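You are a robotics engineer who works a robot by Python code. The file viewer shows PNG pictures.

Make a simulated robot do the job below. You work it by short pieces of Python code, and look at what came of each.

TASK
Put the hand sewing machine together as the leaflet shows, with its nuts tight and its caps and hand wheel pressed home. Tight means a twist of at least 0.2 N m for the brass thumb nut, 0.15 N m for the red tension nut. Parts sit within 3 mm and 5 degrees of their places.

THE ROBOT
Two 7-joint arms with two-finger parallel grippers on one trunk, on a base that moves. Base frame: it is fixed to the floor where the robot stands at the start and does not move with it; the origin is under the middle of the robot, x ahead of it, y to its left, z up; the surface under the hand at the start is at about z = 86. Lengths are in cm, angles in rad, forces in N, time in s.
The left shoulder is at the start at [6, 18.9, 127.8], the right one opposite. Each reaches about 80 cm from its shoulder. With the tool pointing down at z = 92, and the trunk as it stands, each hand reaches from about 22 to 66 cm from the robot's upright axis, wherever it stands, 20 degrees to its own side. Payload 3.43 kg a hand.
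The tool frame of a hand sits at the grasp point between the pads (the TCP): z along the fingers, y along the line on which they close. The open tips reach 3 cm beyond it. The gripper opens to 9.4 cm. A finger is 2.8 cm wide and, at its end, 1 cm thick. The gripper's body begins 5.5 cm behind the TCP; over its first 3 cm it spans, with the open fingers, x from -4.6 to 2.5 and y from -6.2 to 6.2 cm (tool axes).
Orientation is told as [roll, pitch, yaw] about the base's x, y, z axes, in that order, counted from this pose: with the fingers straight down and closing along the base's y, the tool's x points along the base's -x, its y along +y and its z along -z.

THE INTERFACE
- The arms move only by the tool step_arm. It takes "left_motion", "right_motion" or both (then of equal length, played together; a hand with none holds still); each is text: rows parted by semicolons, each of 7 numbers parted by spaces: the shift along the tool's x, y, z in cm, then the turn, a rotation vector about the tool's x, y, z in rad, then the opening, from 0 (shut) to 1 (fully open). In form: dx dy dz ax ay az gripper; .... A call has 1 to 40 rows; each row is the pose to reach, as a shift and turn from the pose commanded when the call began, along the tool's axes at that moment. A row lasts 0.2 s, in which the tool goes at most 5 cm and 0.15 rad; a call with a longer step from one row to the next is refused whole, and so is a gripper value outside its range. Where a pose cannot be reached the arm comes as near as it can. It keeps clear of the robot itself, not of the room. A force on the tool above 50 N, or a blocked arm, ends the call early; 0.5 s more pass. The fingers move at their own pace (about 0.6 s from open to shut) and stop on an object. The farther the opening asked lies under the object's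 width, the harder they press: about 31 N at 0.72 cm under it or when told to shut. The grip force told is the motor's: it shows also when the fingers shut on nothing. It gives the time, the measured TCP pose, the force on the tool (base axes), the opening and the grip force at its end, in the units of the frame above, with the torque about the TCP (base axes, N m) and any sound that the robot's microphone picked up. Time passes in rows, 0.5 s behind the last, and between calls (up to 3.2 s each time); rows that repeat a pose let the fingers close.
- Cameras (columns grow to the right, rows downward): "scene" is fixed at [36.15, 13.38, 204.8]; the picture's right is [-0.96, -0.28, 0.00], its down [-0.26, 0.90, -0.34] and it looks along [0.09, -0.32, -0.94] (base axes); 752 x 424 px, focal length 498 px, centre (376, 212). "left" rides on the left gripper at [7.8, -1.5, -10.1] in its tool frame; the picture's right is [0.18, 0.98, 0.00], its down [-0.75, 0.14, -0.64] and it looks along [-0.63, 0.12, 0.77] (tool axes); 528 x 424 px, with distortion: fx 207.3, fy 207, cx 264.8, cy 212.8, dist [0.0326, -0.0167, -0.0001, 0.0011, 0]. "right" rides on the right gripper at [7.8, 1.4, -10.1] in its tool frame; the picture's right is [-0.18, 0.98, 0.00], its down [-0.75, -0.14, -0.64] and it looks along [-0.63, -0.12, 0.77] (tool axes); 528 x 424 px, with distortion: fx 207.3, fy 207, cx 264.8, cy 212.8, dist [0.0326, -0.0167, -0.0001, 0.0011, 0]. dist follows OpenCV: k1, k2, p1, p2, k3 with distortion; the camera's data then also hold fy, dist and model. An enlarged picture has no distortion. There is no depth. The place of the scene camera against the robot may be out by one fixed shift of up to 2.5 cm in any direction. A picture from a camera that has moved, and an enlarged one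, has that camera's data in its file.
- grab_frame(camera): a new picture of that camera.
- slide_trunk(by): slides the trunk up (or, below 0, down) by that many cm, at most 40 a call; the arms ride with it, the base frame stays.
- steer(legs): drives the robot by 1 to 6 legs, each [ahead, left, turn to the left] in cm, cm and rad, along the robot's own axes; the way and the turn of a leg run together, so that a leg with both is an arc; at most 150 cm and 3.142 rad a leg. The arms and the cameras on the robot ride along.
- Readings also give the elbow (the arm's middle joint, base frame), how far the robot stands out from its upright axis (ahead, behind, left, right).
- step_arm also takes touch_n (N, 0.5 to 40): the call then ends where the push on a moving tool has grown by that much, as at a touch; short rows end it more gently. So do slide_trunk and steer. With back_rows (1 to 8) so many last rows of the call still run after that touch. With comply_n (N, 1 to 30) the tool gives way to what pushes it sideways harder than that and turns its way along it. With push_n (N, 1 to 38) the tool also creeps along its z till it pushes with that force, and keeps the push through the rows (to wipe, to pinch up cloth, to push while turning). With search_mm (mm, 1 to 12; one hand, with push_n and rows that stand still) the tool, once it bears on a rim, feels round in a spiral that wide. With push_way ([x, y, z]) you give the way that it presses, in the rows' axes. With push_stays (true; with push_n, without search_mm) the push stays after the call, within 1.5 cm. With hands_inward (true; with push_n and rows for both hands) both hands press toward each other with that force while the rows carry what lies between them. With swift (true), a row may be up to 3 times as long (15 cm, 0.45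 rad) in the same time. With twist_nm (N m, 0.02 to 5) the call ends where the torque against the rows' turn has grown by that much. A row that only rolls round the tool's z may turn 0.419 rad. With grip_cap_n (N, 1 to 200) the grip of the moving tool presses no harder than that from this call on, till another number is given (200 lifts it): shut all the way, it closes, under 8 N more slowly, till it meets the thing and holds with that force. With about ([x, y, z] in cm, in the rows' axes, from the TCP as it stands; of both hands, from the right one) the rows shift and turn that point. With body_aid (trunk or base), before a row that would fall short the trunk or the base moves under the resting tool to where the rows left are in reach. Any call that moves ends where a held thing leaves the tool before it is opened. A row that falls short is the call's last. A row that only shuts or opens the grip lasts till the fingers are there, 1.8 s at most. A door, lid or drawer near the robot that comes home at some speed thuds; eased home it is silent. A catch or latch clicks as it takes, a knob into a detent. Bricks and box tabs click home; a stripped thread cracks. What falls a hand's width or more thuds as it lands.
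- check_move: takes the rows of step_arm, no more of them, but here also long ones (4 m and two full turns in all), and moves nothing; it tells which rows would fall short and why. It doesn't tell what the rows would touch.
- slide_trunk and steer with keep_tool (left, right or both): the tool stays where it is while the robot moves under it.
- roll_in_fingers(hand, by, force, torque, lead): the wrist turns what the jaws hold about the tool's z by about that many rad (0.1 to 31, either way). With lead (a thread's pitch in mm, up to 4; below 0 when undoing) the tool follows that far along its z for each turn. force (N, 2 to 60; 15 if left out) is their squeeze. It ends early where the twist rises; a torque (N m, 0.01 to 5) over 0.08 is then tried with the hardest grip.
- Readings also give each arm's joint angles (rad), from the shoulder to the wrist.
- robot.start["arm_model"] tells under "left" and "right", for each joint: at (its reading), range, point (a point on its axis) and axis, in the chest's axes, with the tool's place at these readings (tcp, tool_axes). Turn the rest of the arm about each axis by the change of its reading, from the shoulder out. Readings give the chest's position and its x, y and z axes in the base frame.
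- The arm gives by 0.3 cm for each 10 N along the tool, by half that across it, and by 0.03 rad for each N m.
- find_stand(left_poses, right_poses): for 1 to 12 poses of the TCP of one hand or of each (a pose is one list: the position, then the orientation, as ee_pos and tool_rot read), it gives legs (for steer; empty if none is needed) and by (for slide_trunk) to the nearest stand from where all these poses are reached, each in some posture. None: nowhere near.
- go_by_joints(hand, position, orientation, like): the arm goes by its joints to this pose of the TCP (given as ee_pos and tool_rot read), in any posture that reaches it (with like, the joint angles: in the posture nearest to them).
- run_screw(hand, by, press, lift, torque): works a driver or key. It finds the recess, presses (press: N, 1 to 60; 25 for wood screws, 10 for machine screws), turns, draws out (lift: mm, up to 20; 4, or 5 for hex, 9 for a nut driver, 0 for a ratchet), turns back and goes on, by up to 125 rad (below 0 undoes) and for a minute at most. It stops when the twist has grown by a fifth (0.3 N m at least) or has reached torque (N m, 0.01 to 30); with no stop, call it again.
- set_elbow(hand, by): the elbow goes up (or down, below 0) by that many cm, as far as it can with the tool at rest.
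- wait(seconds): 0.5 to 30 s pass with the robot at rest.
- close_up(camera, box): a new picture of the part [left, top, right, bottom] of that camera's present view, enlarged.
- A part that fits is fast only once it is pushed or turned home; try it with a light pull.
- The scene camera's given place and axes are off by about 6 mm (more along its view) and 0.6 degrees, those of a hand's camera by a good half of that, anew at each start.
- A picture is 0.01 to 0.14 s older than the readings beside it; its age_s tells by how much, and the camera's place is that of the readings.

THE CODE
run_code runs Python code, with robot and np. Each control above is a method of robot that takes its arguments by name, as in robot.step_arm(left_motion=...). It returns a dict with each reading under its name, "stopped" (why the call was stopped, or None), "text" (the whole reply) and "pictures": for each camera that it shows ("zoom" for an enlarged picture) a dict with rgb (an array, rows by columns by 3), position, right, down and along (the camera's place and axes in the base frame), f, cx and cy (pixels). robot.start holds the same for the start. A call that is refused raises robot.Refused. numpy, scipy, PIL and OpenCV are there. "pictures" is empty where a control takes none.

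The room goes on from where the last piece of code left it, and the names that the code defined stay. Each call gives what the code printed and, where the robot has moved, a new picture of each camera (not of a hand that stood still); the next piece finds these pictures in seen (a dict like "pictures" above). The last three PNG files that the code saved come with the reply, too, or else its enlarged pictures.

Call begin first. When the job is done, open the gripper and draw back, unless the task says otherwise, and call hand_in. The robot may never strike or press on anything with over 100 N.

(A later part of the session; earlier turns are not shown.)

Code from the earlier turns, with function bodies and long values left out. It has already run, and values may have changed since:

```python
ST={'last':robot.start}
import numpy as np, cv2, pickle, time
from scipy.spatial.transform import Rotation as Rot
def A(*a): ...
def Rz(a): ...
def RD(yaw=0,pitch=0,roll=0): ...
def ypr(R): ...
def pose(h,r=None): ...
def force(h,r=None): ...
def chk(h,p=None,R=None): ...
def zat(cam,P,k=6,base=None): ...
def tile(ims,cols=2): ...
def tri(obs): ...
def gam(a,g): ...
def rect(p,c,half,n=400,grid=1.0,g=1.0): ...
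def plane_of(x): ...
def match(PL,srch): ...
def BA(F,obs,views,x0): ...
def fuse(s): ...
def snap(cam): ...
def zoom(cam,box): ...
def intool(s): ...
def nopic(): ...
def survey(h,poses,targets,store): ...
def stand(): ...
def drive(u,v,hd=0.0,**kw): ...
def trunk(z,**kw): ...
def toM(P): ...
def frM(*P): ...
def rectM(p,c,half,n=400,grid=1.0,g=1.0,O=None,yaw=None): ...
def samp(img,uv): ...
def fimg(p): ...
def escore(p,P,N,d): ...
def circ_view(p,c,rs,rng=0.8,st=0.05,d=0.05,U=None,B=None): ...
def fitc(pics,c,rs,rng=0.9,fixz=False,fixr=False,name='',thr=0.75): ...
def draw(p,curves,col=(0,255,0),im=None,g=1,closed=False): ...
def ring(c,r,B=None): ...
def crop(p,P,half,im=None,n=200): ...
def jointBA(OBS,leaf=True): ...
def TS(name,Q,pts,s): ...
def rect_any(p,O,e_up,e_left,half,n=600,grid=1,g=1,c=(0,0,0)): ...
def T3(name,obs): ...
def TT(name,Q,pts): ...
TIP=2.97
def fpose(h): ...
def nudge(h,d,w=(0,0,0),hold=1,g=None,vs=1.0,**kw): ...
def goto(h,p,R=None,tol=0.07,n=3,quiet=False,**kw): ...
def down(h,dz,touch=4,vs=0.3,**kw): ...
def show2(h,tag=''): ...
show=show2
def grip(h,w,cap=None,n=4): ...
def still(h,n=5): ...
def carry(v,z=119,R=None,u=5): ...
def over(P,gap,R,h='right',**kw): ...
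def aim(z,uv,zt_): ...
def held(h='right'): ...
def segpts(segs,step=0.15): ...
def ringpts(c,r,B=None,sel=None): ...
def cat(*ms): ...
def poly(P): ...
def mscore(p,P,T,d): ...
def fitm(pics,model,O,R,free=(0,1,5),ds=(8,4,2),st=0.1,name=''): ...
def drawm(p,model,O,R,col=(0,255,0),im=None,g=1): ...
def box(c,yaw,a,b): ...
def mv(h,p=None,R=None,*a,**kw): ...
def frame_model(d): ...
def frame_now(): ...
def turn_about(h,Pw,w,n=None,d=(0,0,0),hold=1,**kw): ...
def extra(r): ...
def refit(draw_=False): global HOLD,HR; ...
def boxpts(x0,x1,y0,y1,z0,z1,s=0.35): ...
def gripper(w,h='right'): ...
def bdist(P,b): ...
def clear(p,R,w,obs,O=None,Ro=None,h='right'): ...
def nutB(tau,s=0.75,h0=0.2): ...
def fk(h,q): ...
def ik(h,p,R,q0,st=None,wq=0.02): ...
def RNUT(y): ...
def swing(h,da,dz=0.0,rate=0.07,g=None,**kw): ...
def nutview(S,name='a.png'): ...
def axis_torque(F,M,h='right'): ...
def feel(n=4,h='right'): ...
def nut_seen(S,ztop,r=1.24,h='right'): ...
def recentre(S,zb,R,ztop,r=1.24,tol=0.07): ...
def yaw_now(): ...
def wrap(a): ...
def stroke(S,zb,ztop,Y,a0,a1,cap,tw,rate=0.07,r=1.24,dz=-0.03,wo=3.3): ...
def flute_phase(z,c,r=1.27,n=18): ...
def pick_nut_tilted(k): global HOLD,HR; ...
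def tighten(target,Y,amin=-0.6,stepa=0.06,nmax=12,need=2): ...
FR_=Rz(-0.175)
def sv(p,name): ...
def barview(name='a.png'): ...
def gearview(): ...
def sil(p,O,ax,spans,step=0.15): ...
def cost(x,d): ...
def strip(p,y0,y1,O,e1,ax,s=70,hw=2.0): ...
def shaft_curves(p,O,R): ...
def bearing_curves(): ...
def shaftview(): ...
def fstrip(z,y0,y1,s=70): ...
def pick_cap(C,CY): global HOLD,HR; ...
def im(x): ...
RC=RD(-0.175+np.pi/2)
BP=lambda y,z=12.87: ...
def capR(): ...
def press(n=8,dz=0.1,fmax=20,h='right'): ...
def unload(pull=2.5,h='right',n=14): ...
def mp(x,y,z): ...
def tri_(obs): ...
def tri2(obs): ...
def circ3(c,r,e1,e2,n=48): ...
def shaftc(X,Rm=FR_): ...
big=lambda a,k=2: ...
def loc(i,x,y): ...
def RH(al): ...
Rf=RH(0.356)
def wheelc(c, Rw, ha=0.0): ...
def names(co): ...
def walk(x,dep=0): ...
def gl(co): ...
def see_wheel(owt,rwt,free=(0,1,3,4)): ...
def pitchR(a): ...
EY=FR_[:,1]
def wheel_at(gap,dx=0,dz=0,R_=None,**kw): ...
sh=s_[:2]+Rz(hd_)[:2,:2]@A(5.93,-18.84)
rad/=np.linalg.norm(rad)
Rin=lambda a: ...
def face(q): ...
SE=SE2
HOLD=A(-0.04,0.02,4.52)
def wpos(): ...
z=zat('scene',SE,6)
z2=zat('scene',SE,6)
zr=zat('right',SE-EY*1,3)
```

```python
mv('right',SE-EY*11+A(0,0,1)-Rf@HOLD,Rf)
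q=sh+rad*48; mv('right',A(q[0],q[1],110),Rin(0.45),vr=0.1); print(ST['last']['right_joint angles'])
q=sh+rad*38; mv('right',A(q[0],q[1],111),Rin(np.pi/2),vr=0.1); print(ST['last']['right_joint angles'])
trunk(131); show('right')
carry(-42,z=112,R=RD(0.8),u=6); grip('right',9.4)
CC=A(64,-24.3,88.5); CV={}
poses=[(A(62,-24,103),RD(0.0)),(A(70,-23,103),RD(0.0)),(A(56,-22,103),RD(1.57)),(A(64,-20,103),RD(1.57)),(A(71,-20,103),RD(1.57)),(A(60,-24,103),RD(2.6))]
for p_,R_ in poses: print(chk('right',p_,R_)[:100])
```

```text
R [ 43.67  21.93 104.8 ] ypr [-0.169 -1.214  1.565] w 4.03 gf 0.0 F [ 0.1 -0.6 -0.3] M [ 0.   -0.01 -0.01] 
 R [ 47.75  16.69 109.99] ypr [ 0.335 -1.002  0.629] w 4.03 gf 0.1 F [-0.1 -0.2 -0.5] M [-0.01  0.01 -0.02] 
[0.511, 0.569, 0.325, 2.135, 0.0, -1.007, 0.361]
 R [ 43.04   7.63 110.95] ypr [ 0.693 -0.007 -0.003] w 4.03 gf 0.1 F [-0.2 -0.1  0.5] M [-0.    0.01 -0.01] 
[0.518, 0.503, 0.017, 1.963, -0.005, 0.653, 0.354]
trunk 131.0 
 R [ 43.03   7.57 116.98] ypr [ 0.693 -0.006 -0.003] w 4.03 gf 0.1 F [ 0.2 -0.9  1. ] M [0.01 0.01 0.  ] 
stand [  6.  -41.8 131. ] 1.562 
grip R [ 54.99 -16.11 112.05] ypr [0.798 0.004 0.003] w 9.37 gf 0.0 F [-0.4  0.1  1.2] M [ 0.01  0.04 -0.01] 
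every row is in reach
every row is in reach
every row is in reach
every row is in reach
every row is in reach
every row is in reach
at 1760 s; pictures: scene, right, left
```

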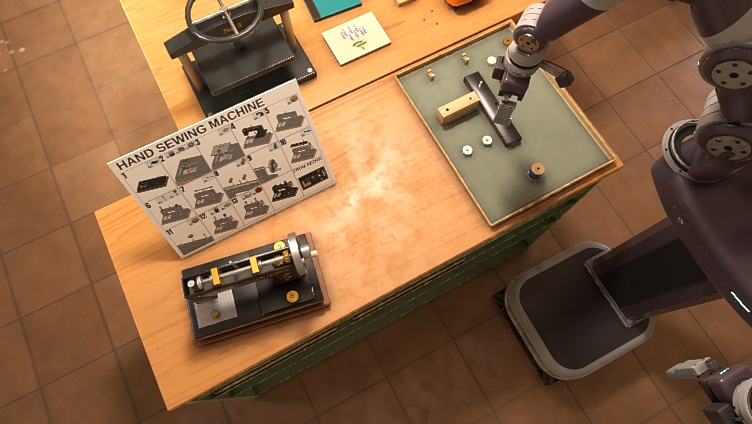

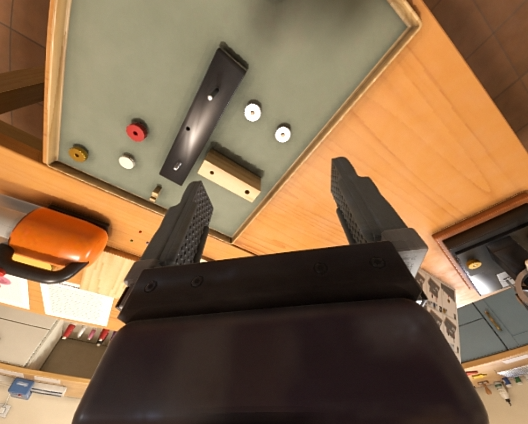

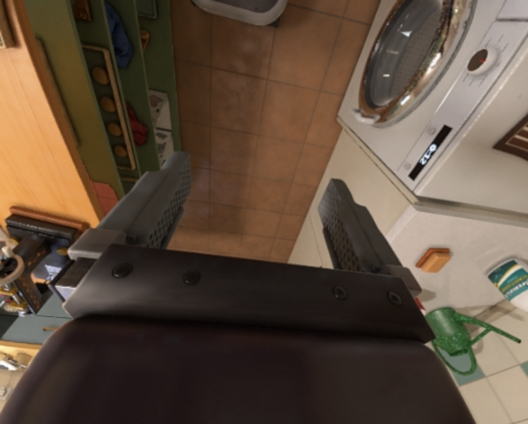

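```python
tg={'all':(CC,1.6),'near':(A(54,-24.3,88.5),4),'mid':(A(64,-24.3,88.5),5),'far':(A(73,-24.3,88.5),4)}
poses=[(A(54,-24,103),RD(0.0)),(A(62,-24,103),RD(0.0)),(A(70,-23,103),RD(0.0)),(A(71,-20,103),RD(1.57)),(A(64,-20,103),RD(1.57)),(A(56,-22,103),RD(1.57)),(A(62,-24,103),RD(2.6))]
survey('right',poses,tg,CV); print({k:len(v) for k,v in CV.items()})
sv(tile([gam(q.rgb,0.7) if False else q.rgb for q in CV['all']],3),'a.png')
sv(tile([q.rgb for q in CV['near']],3),'b.png'); sv(tile([q.rgb for q in CV['far']],3),'c.png')
```

```text
{'all': 7, 'near': 6, 'mid': 7, 'far': 7, 'base': 7}
at 1773 s; pictures: scene, right, a.png, b.png, c.png
```

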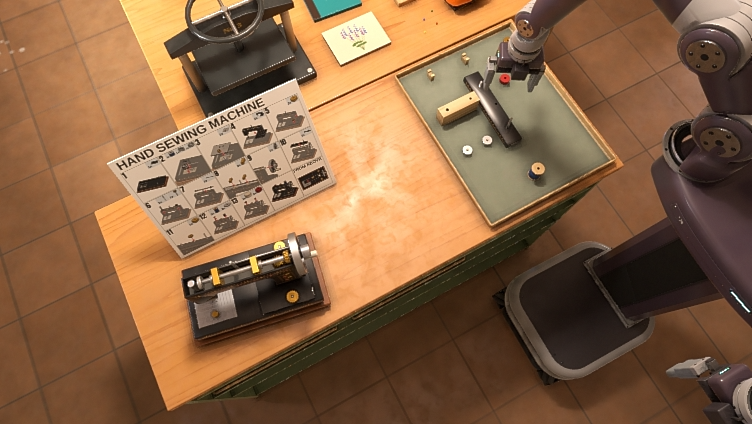

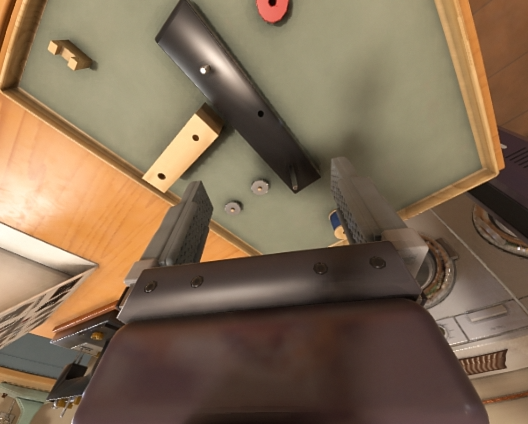

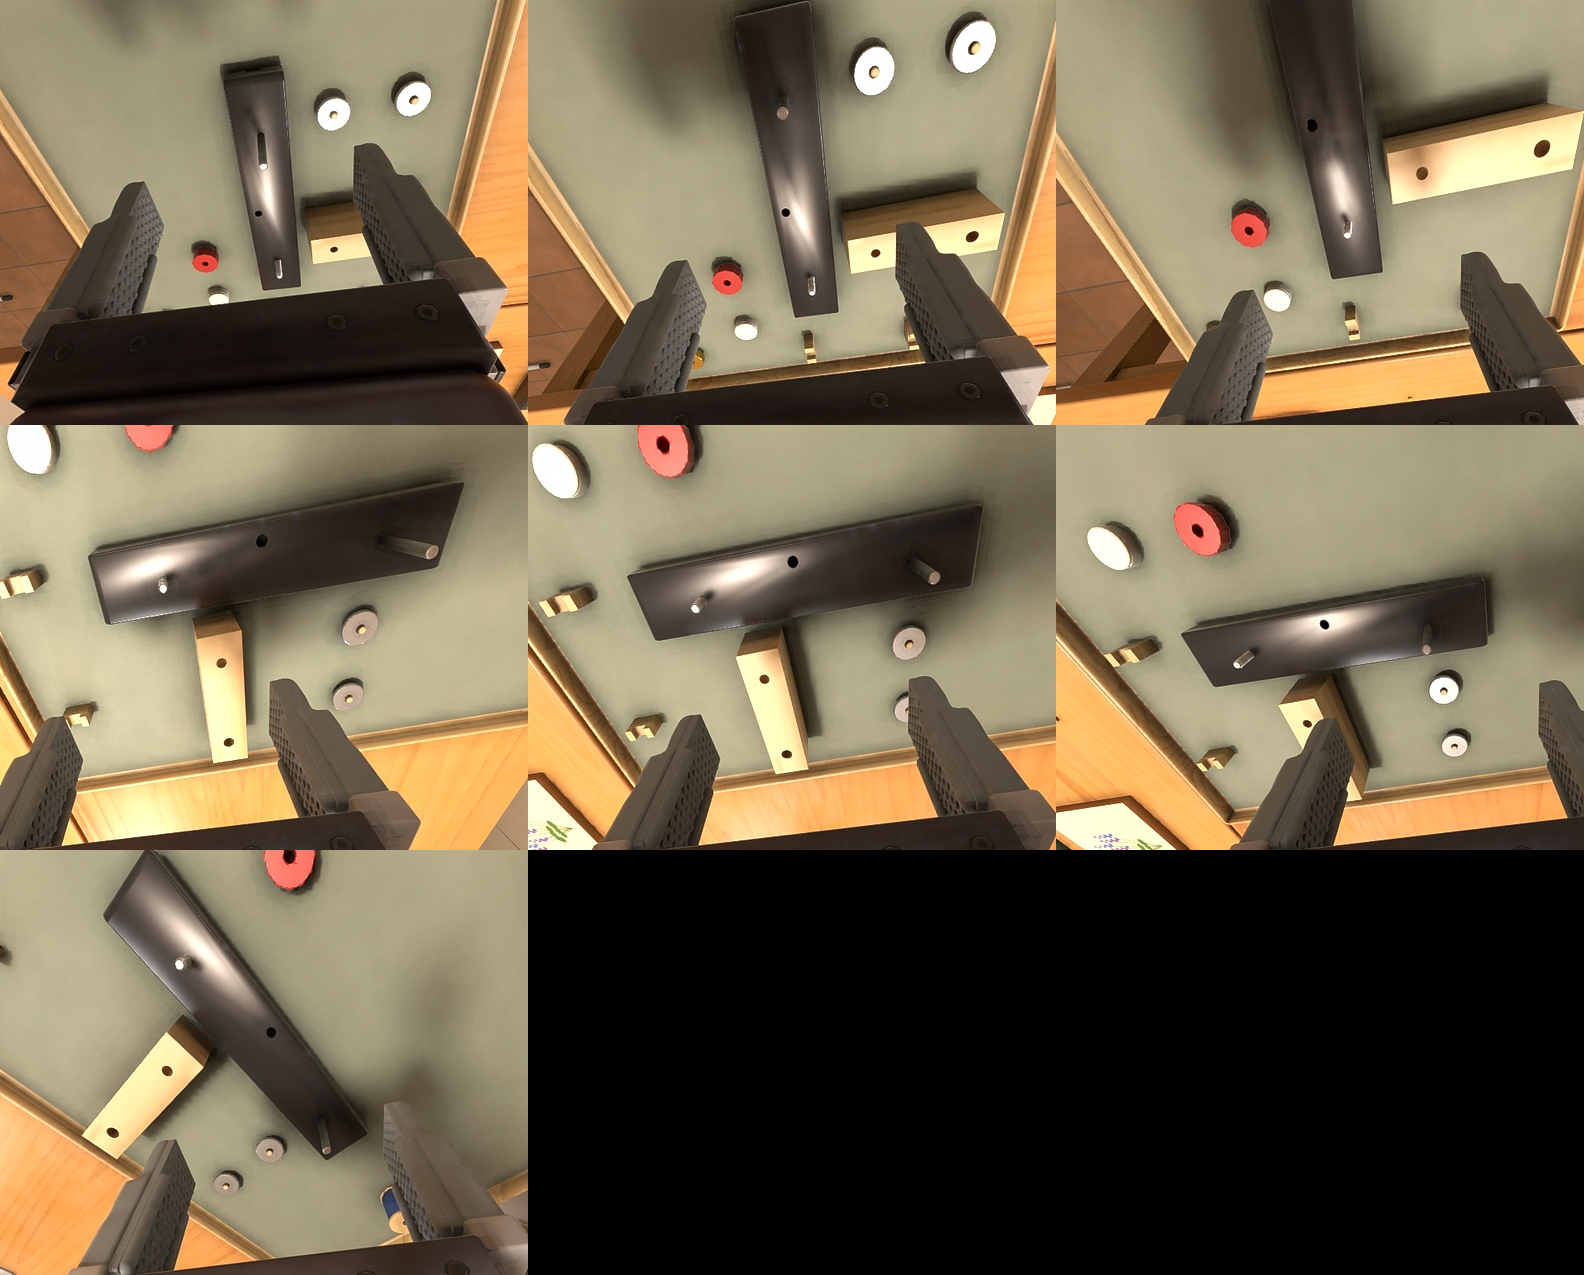

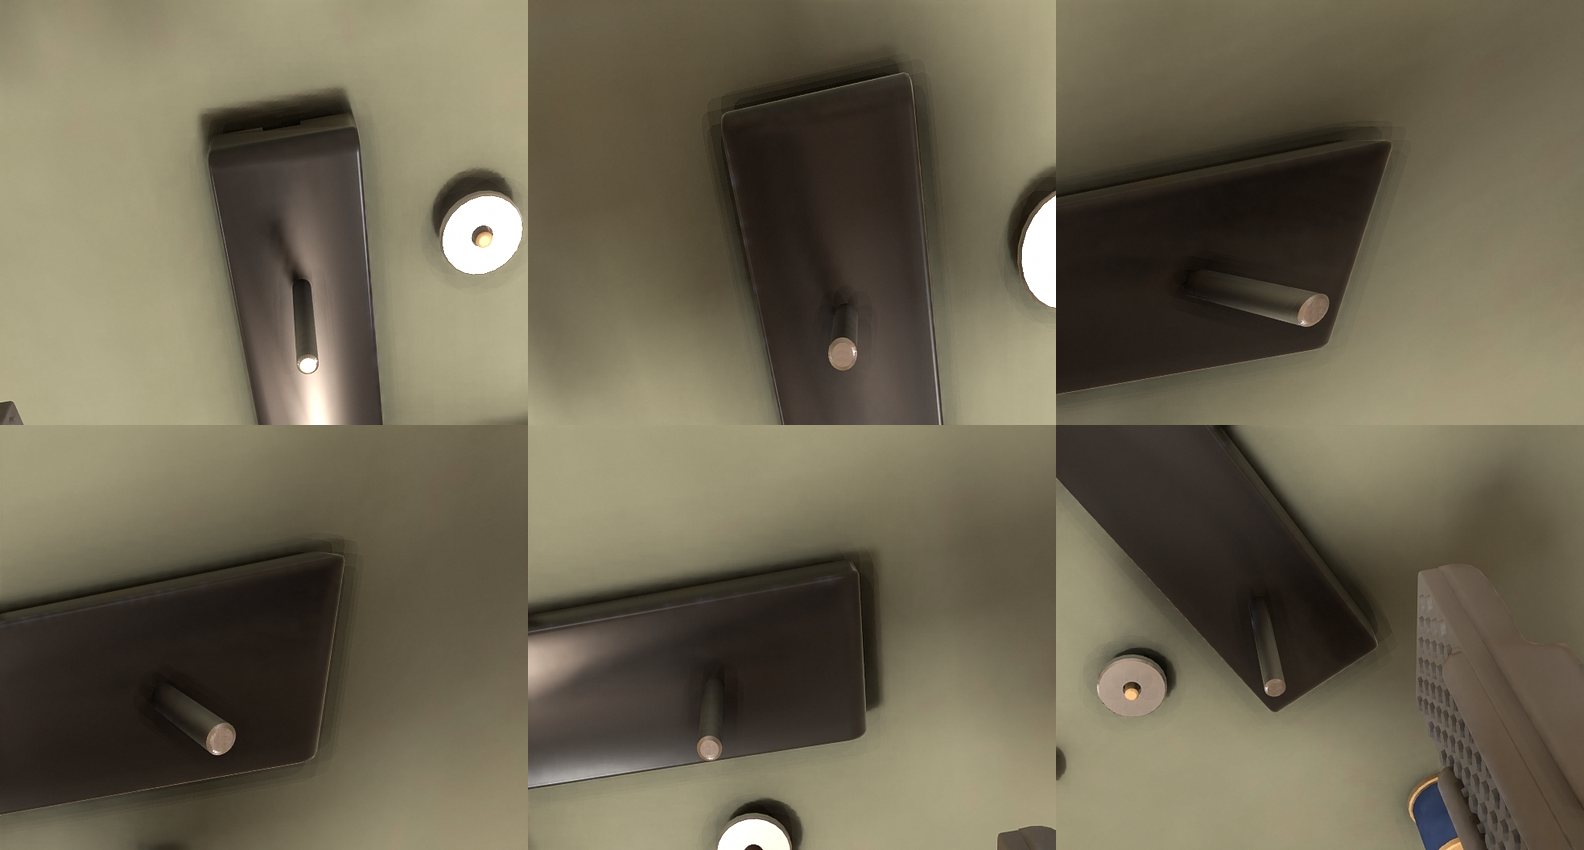

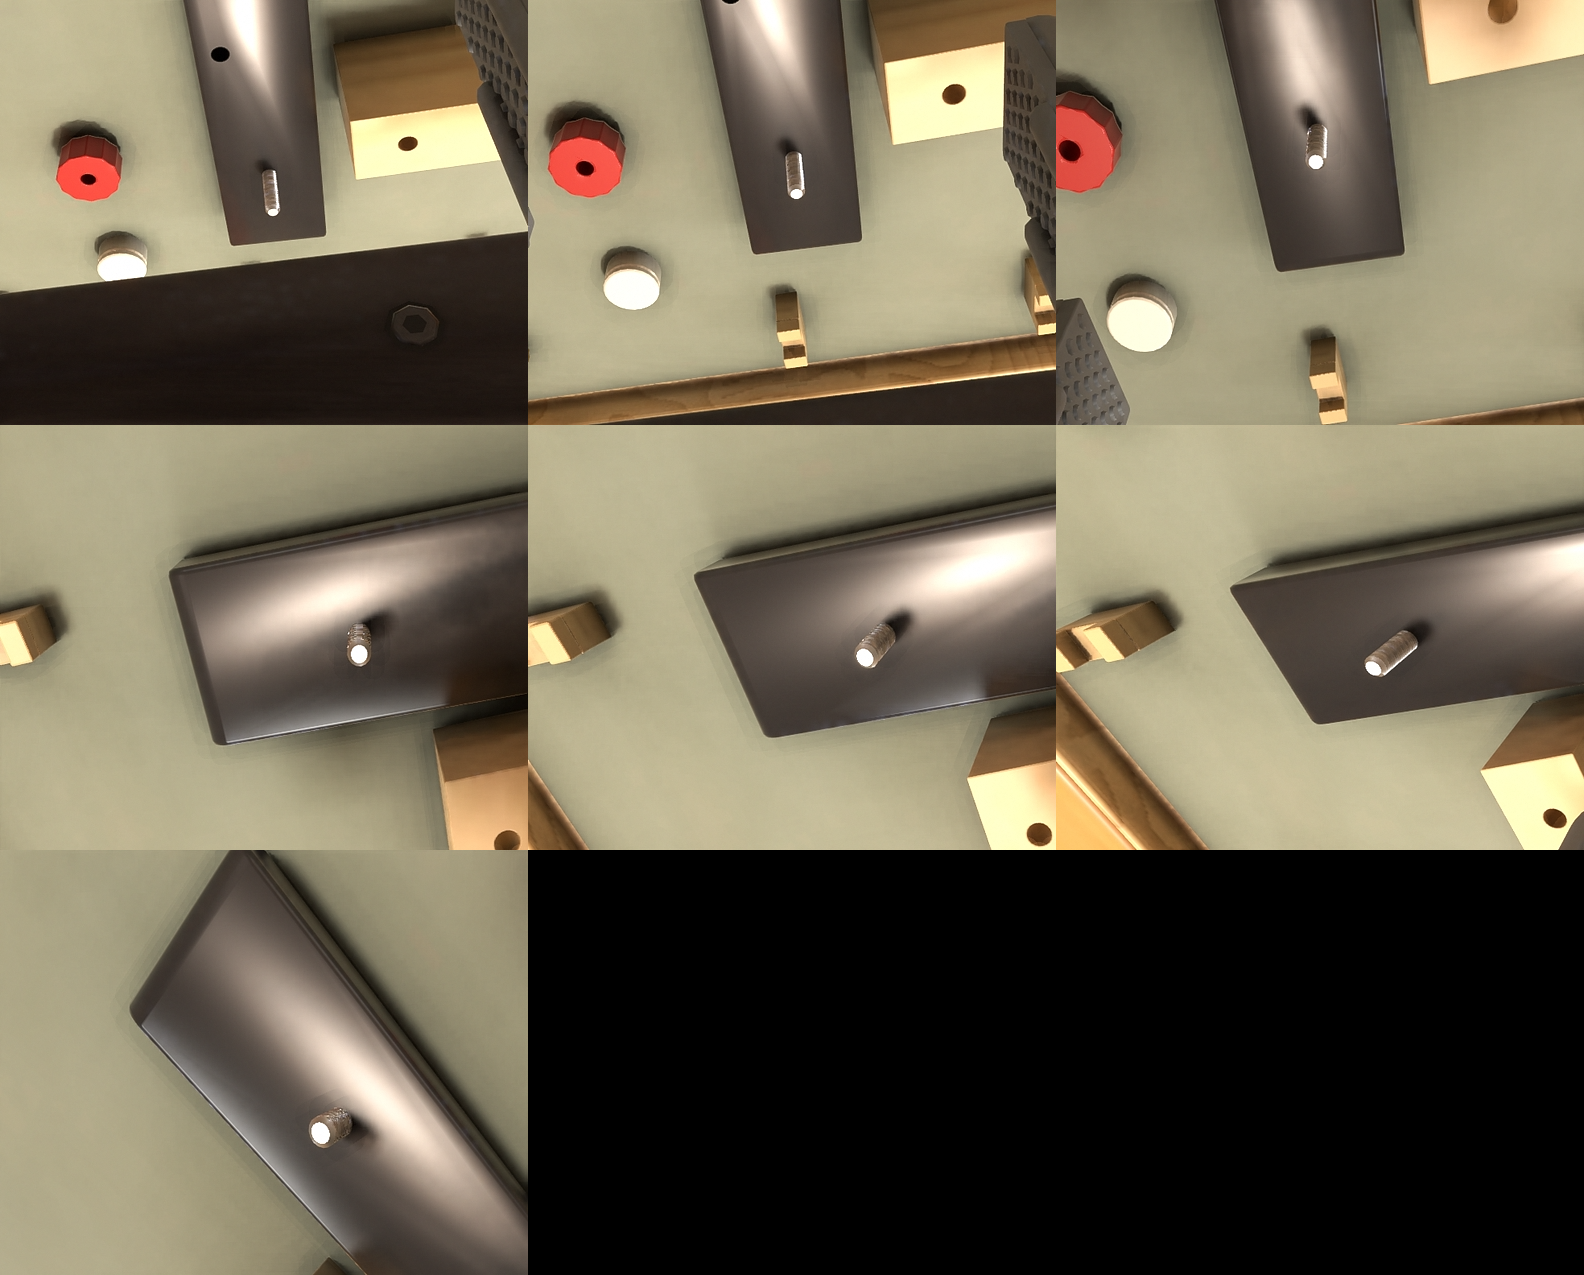

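```python
def L_(k,i,x,y): return (CV[k][i],(x-528*(i%3),y-425*(i//3)+(i//3)))
def T_(k,pts,name):
    Xx,res=tri2([L_(k,i,x,y) for i,x,y in pts]); print(name,Xx.round(2),np.abs(res).max()); return Xx
pin=T_('near',[(0,308,365),(1,843,354),(2,1313,310),(3,221,740),(4,709,748),(5,1274,687)],'pin top')
stud=T_('far',[(0,273,212),(1,796,193),(2,1316,162),(3,359,654),(4,866,657),(5,1374,666),(6,320,1133)],'stud top')
hole=T_('all',[(0,258,213),(1,785,212),(2,1312,125),(3,261,540),(4,792,561),(5,1324,624),(6,270,1032)],'hole')
hh=fitc(CV['mid'],hole,[0.36],name='hole')[0]
c1=T_('near',[(0,209,153),(1,722,115),(2,1391,143),(3,344,557),(4,858,570)],'near -v corner')
c2=T_('near',[(1,912,74),(2,1328,347),(3,316,762),(4,865,737),(5,1276,712)],'near +v corner')
c3=T_('far',[(0,231,245),(1,753,254),(2,1277,271),(3,169,572),(4,695,575),(5,1230,589)],'far -v corner')
c4=T_('far',[(0,326,236),(1,861,241),(2,1405,253),(3,217,745),(4,769,738),(5,1317,724)],'far +v corner')
sv(tile([draw(q,[ring(hh[:3],hh[3])]) for q in CV['mid']],3),'a.png')
```

```text
pin top [ 56.5  -23.48  93.61] 3.7
stud top [ 70.44 -23.85  90.8 ] 3.0
hole [ 63.95 -24.87  88.58] 1.2
hole [ 63.94 -24.88  88.59   0.34] views [0, 1, 2, 4, 5, 6] score 0.74 spread [0.04 0.02]
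near -v corner [ 52.19 -25.51  88.19] 3.4
near +v corner [ 52.31 -21.14  88.24] 3.2
far -v corner [ 74.92 -26.12  88.42] 3.5
far +v corner [ 74.97 -21.8   88.48] 3.6
at 1773 s; pictures: a.png
```

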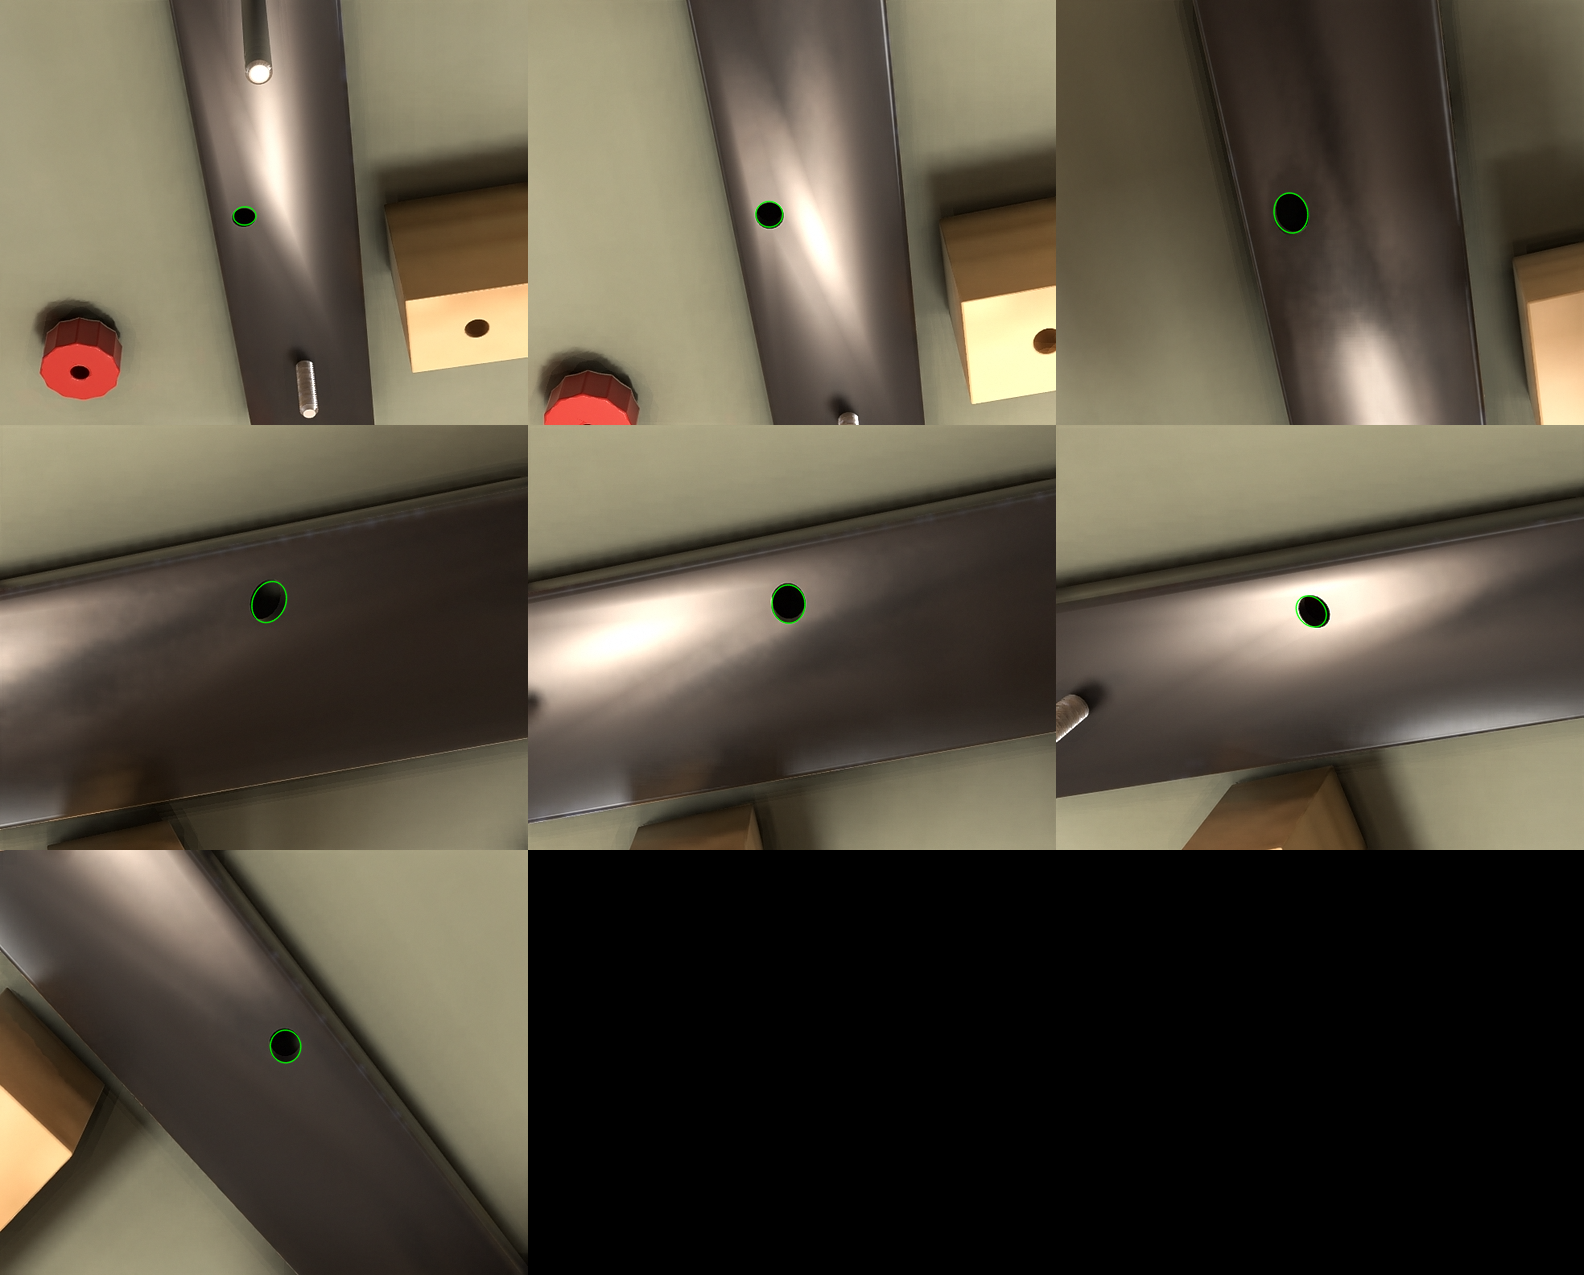

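```python
pinf=fitc(CV['near'],pin,[0.2,0.3],name='pin')[0]; studf=fitc(CV['far'],stud,[0.2],name='stud')[0]
ya=np.arctan2((c3+c4-c1-c2)[1],(c3+c4-c1-c2)[0]); yb=np.arctan2((studf[:3]-pinf[:3])[1],(studf[:3]-pinf[:3])[0]); print(ya,yb)
CVR=Rz((ya+yb)/2-np.pi/2); mid=(c1+c2+c3+c4)/4
hx=(CVR.T@(hh[:3]-mid))[0]; CVO=hh[:3]-CVR@A(hx,8.31,0); CVO[2]=86.45
for n,P in dict(pin=pinf[:3],stud=studf[:3],hole=hh[:3],c1=c1,c2=c2,c3=c3,c4=c4).items(): print(n,(CVR.T@(P-CVO)).round(2))
b1=T_('all',[(1,842,211),(2,1384,146),(3,231,610),(4,782,627),(5,1331,673)],'block bottom?')
b2=T_('far',[(0,350,123),(1,886,64),(4,1002,0)][:2],'block top near corner')
b3=T_('mid',[(0,405,301),(1,953,300),(2,1524,313)],'block top near corner')
sv(tile([rect(CV['all'][1],A(65,-21,91.1),6,grid=1),rect(CV['all'][4],A(65,-21,91.1),6,grid=1)]),'a.png')
```

```text
pin [ 56.5  -23.49  93.56   0.29   0.29] views [0, 1, 2, 3, 4, 5] score 0.60 spread [0.05 0.01]
stud [ 70.45 -23.86  90.8    0.2 ] views [0, 1, 2, 3, 4, 5, 6] score 0.70 spread [0.03 0.01]
-0.027656908899621354 -0.02680330051803963
pin [0.04 0.84 7.11]
stud [ 0.03 14.8   4.35]
hole [1.23 8.31 2.14]
c1 [ 2.18 -3.42  1.74]
c2 [-2.19 -3.42  1.79]
c3 [ 2.16 19.33  1.97]
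c4 [-2.16 19.26  2.03]
block bottom? [ 65.88 -20.38  86.29] 6.9
block top near corner [ 65.86 -20.54  91.28] 1.6
block top near corner [ 66.01 -20.62  90.95] 3.7
at 1773 s; pictures: a.png
```

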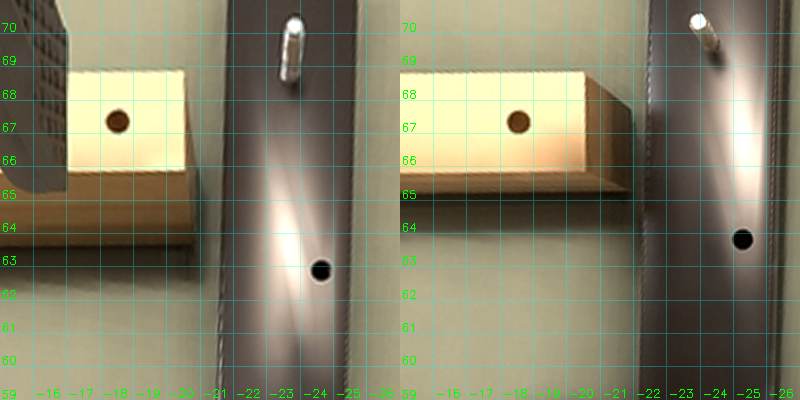

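```python
cyaw=(ya+yb)/2; RG=RD(cyaw); G_=CVO+CVR@A(0,7.9,0.35+TIP)
MV=cat(ringpts(A(1.21,8.31,2.14),0.34),ringpts(A(0.02,0.84,7.11),0.29),ringpts(A(0.02,14.8,4.35),0.2),segpts([(A(2.19,-2.5,1.95),A(2.19,18.5,1.95)),(A(-2.19,-2.5,1.95),A(-2.19,18.5,1.95))],0.3))
mv('right',A(G_[0],G_[1],103),RD(1.3)); mv('right',A(G_[0],G_[1],99),RG,g=5.7/9.4)
goto('right',G_+A(0,0,3),RG,vs=1.0)
z=zat('right',CVO+CVR@A(0,6,2),2.5); sv(big(drawm(z,MV,CVO,CVR)),'a.png')
```

```text
R [ 63.47 -23.61 102.97] ypr [ 1.302 -0.001 -0.001] w 9.37 gf 0.0 F [ 0.7 -0.7  0.1] M [-0.02  0.02  0.02] 
 R [ 63.7  -23.68  99.06] ypr [-0.024 -0.001 -0.002] w 5.69 gf 0.1 F [ 1.3  0.4 -0.6] M [ 0.04  0.01 -0.03] 
goto [ 63.54 -23.58  92.74] err [ 0.02 -0.06  0.03] [0.007 0.003 0.004]
at 1783 s; pictures: scene, right, a.png
```

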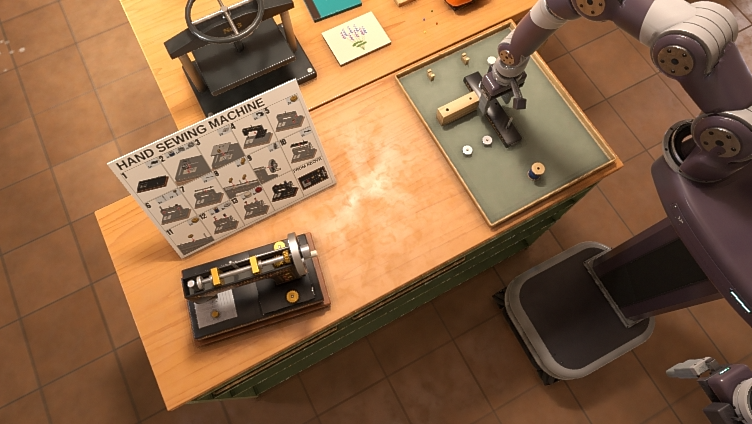

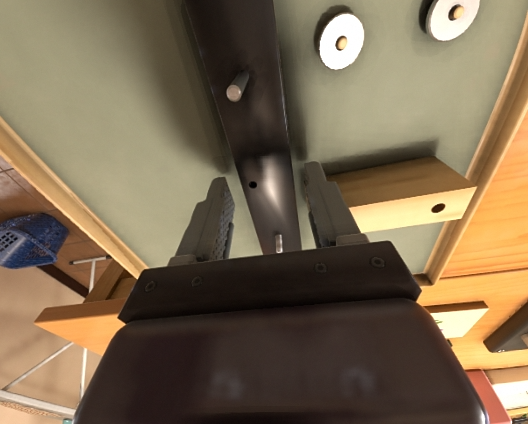

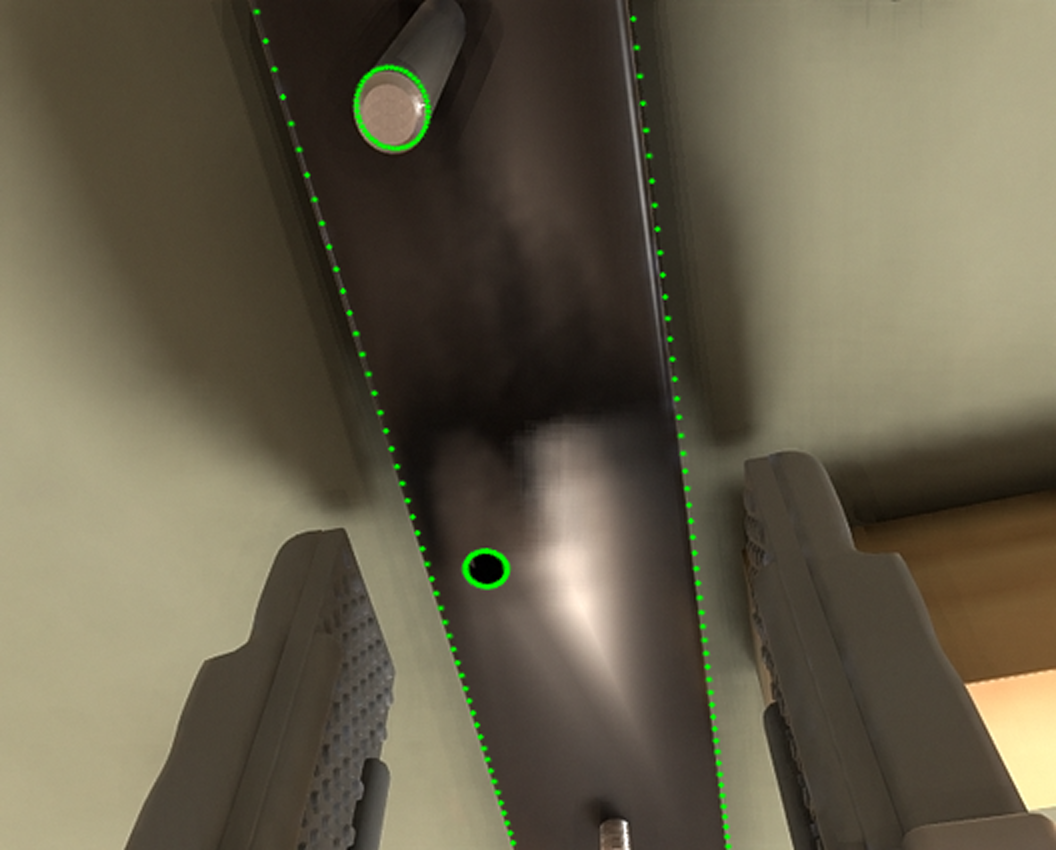

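```python
st=down('right',2.2,touch=4,vs=0.3)
goto('right',G_,RG,vs=0.3,tol=0.06)
grip('right',0,cap=200); pg,Rg=fpose('right')
cot=Rg.T@(CVO-pg); crt=Rg.T@CVR
def see_cover(cot,crt,free=(0,1,3,4,5),ds=(6,3,2)):
    p_,R_=fpose('right'); zs=[intool(zat('right',p_+R_@(cot+crt@A(*c)),k)) for c,k in (((0,2,4.5),3),((0.6,8.3,2.1),6),((0,5,3),1.8))]
    hp=A(1.21,8.31,2.14); Mh=(MV[0]-hp,MV[1])
    o_,r_=fitm(zs,Mh,cot+crt@hp,crt,free=free,ds=ds); print('hole in tool',o_.round(2),'x',r_[:,0].round(3),'y',r_[:,1].round(3))
    return o_-r_@hp,r_,zs
ca,cra,zs0=see_cover(cot,crt,free=(0,1,5))
nudge('right',[0,0,1.2],vs=0.15); Fw,Mw=still('right',6); print(Fw,Mw); show('right')
cb,crb,zs=see_cover(ca,cra,free=(0,1,4,5))
sv(tile([drawm(q,MV,ca,cra) for q in zs0+zs],3),'a.png')
```

```text
R [ 63.45 -23.68  90.66] ypr [-0.031 -0.004 -0.007] w 5.69 gf 0.1 F [-1.  -0.  -0.6] M [ 0.02 -0.01  0.  ] 
goto [ 63.52 -23.65  89.72] err [0.04 0.01 0.05] [ 0.     0.003 -0.003]
grip R [ 63.58 -23.69  89.86] ypr [-0.025  0.    -0.001] w 4.38 gf 30.9 F [-0.5 -0.6  0.2] M [-0.01 -0.04  0.01] 
 O [-0.51 -1.2   1.23] turn [0.    0.    0.002] score 0.24
hole in tool [-0.51 -1.2   1.23] x [ 0.004 -1.     0.001] y [-1.    -0.004 -0.   ]
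[ 0.842  0.437 -2.8  ] [-0.021  0.007  0.   ]
 R [ 63.57 -23.57  90.97] ypr [-0.025  0.002 -0.003] w 4.38 gf 31.4 F [ 0.8  0.4 -2.8] M [-0.02  0.01  0.  ] 
 O [-0.53 -1.2   1.23] turn [ 0.    -0.003  0.001] score 0.24
hole in tool [-0.53 -1.2   1.23] x [ 0.005 -1.     0.001] y [-1.    -0.005 -0.004]
at 1791 s; pictures: scene, right, a.png
```

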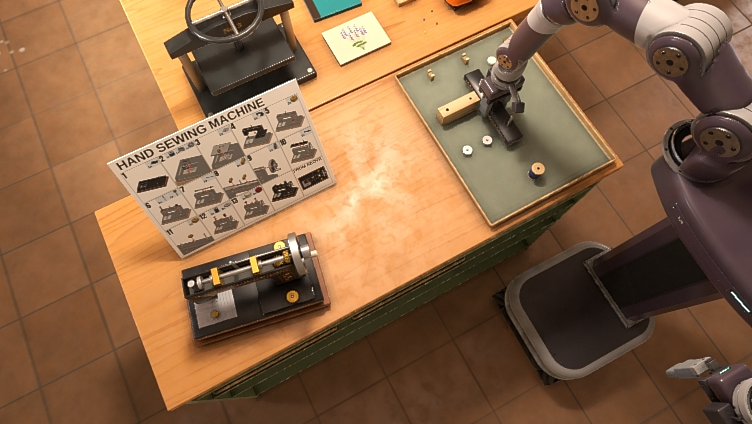

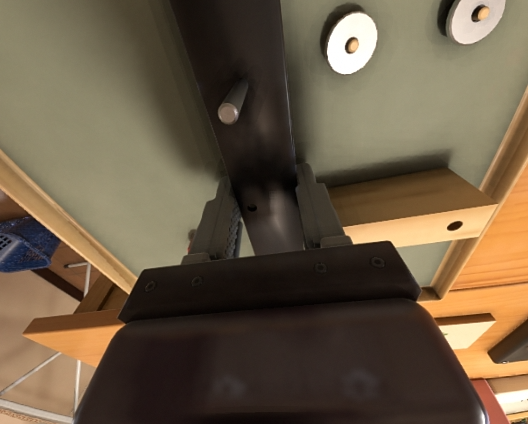

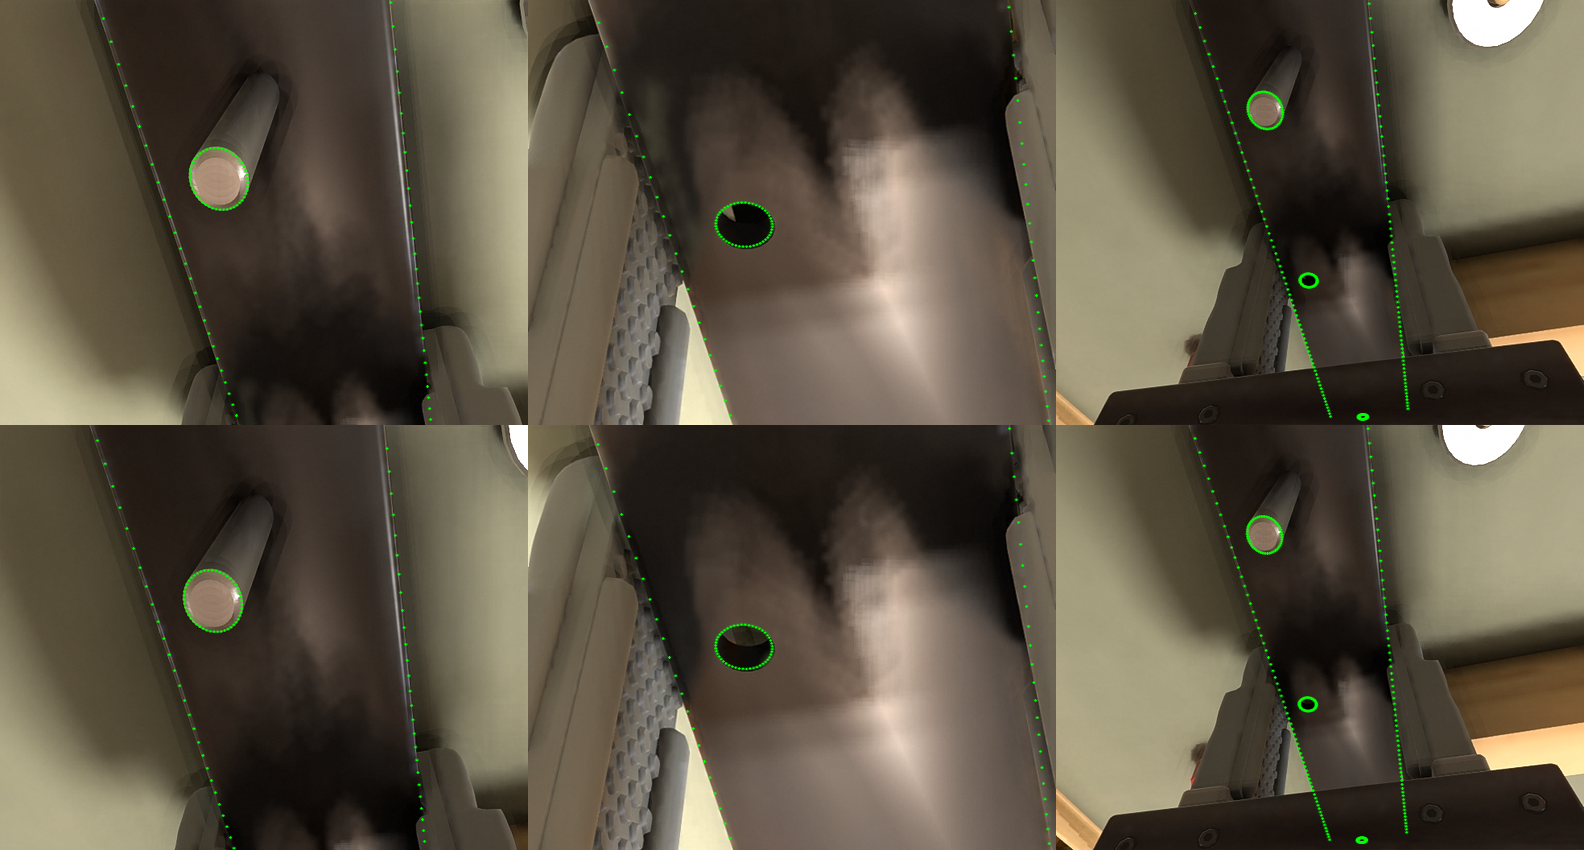

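```python
p,R_=pose('right')
mv('right',A(p[0],p[1],100),R_,vs=1.5); mv('right',A(54,-17,108),RC,vr=0.08); trunk(138)
carry(20,R=RC); print(stand())
cb,crb,zs=see_cover(cb,crb,free=(0,1,4,5))
HP=A(1.21,8.31,2.14); HOLD=cb+crb@HP; HR=crb; RK=FR_@HR.T; print(HOLD,ypr(RK))
ST3=mp(1.23,8.31,16.45)
over(ST3+FR_@A(-4.2,0,0),5.5,RK)
zs1=zat('right',ST3,6); sv(draw(zs1,[ring(ST3,0.2)]),'a.png'); print(ST3)
```

```text
R [ 63.57 -23.62  99.99] ypr [-0.025  0.002 -0.003] w 4.38 gf 31.2 F [-0.   0.4 -1.6] M [-0.04  0.02 -0.01] 
 R [ 53.9  -16.97 108.01] ypr [ 1.397 -0.001 -0.003] w 4.38 gf 31.3 F [ 0.6 -0.6 -2.3] M [-0.    0.03  0.  ] 
trunk 137.6 
stand [  4.7  20.2 137.7] 1.569 
(array([  4.677,  20.159, 137.74 ]), np.float64(1.5686399558152109))
 O [-0.54 -1.2   1.23] turn [-0.    -0.001  0.003] score 0.25
hole in tool [-0.54 -1.2   1.23] x [ 0.007 -1.     0.001] y [-1.    -0.007 -0.005]
[-0.539 -1.202  1.226] [ 1.403  0.005 -0.001]
goto [ 44.55  50.85 114.1 ] err [-0.02  0.09  0.07] [ 0.002  0.002 -0.002]
[ 49.939  50.526 107.45 ]
at 1807 s; pictures: scene, right, left, a.png
```

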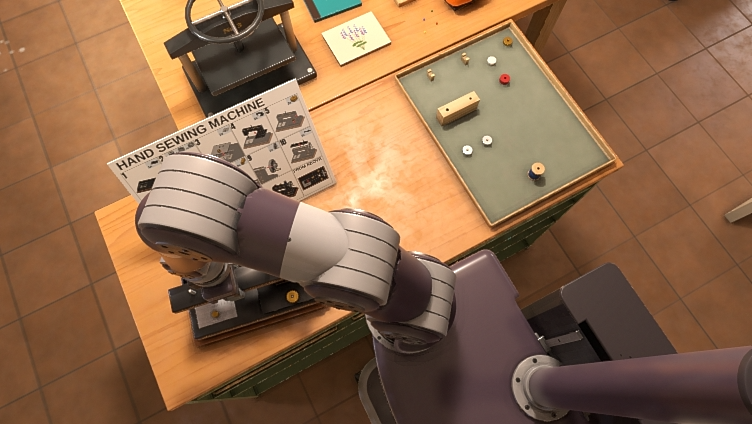

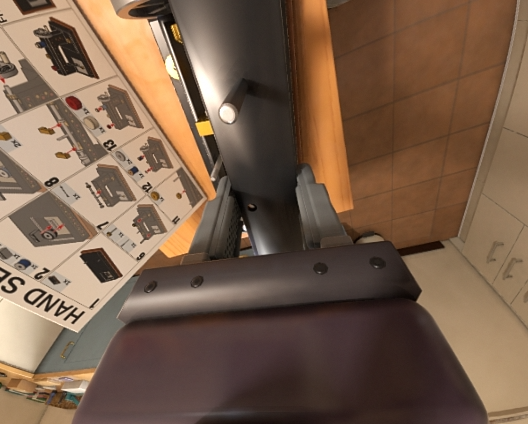

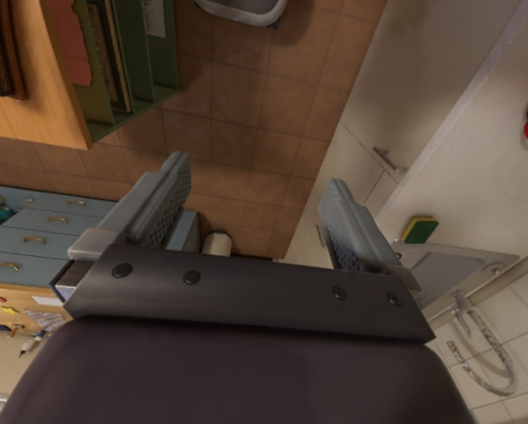

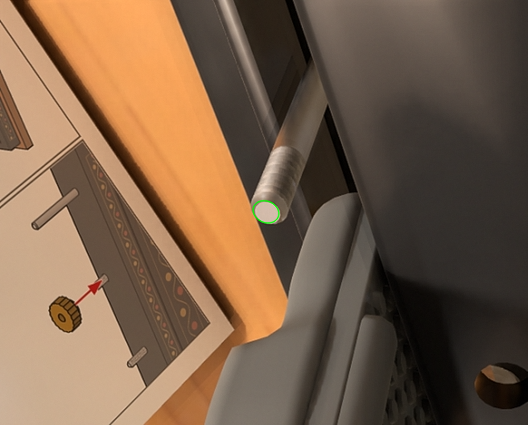

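```python
over(ST3+FR_@A(-4.6,1.0,0),2.8,RK)
zs2=zat('right',ST3,6)
for q in (zs1,zs2): print(circ_view(q,ST3,[0.2],rng=0.3,st=0.02))
over(ST3+FR_@A(-4.6,1.0,0),4,RK,quiet=True)
over(ST3+FR_@A(0,0.5,0),4,RK)
def cover_pose():
    p_,R_=fpose('right'); O=p_+R_@cb; Rr=R_@crb; e=FR_.T@(p_+R_@HOLD-ST3); w=Rot.from_matrix(FR_.T@Rr).as_rotvec(); F_,M_=force('right')
    print('  hole-stud',e.round(2),'bottom z %.2f'%(O[2]-91),'tilt',w.round(3),'F',(FR_.T@F_).round(1),'M',(FR_.T@M_).round(2)); return e
cover_pose()
z=zat('scene',mp(0,0,17),6)
sv(draw(zs2,[ring(ST3,0.2)]),'a.png'); sv(z,'b.png')
```

```text
goto [ 44.3   52.01 111.53] err [ 0.   -0.02 -0.05] [ 0.     0.002 -0.002]
(array([ 49.899,  50.566, 107.45 ]), np.float32(0.72767115))
(array([ 49.939,  50.686, 107.45 ]), np.float32(0.62325865))
goto [ 48.76  50.7  112.72] err [-0.01 -0.   -0.04] [-0.003 -0.002 -0.006]
  hole-stud [0.   0.51 4.04] bottom z 18.33 tilt [0.002 0.003 0.006] F [ 0.2  0.5 -1.6] M [-0.05  0.02  0.01]
at 1813 s; pictures: scene, right, a.png, b.png
```

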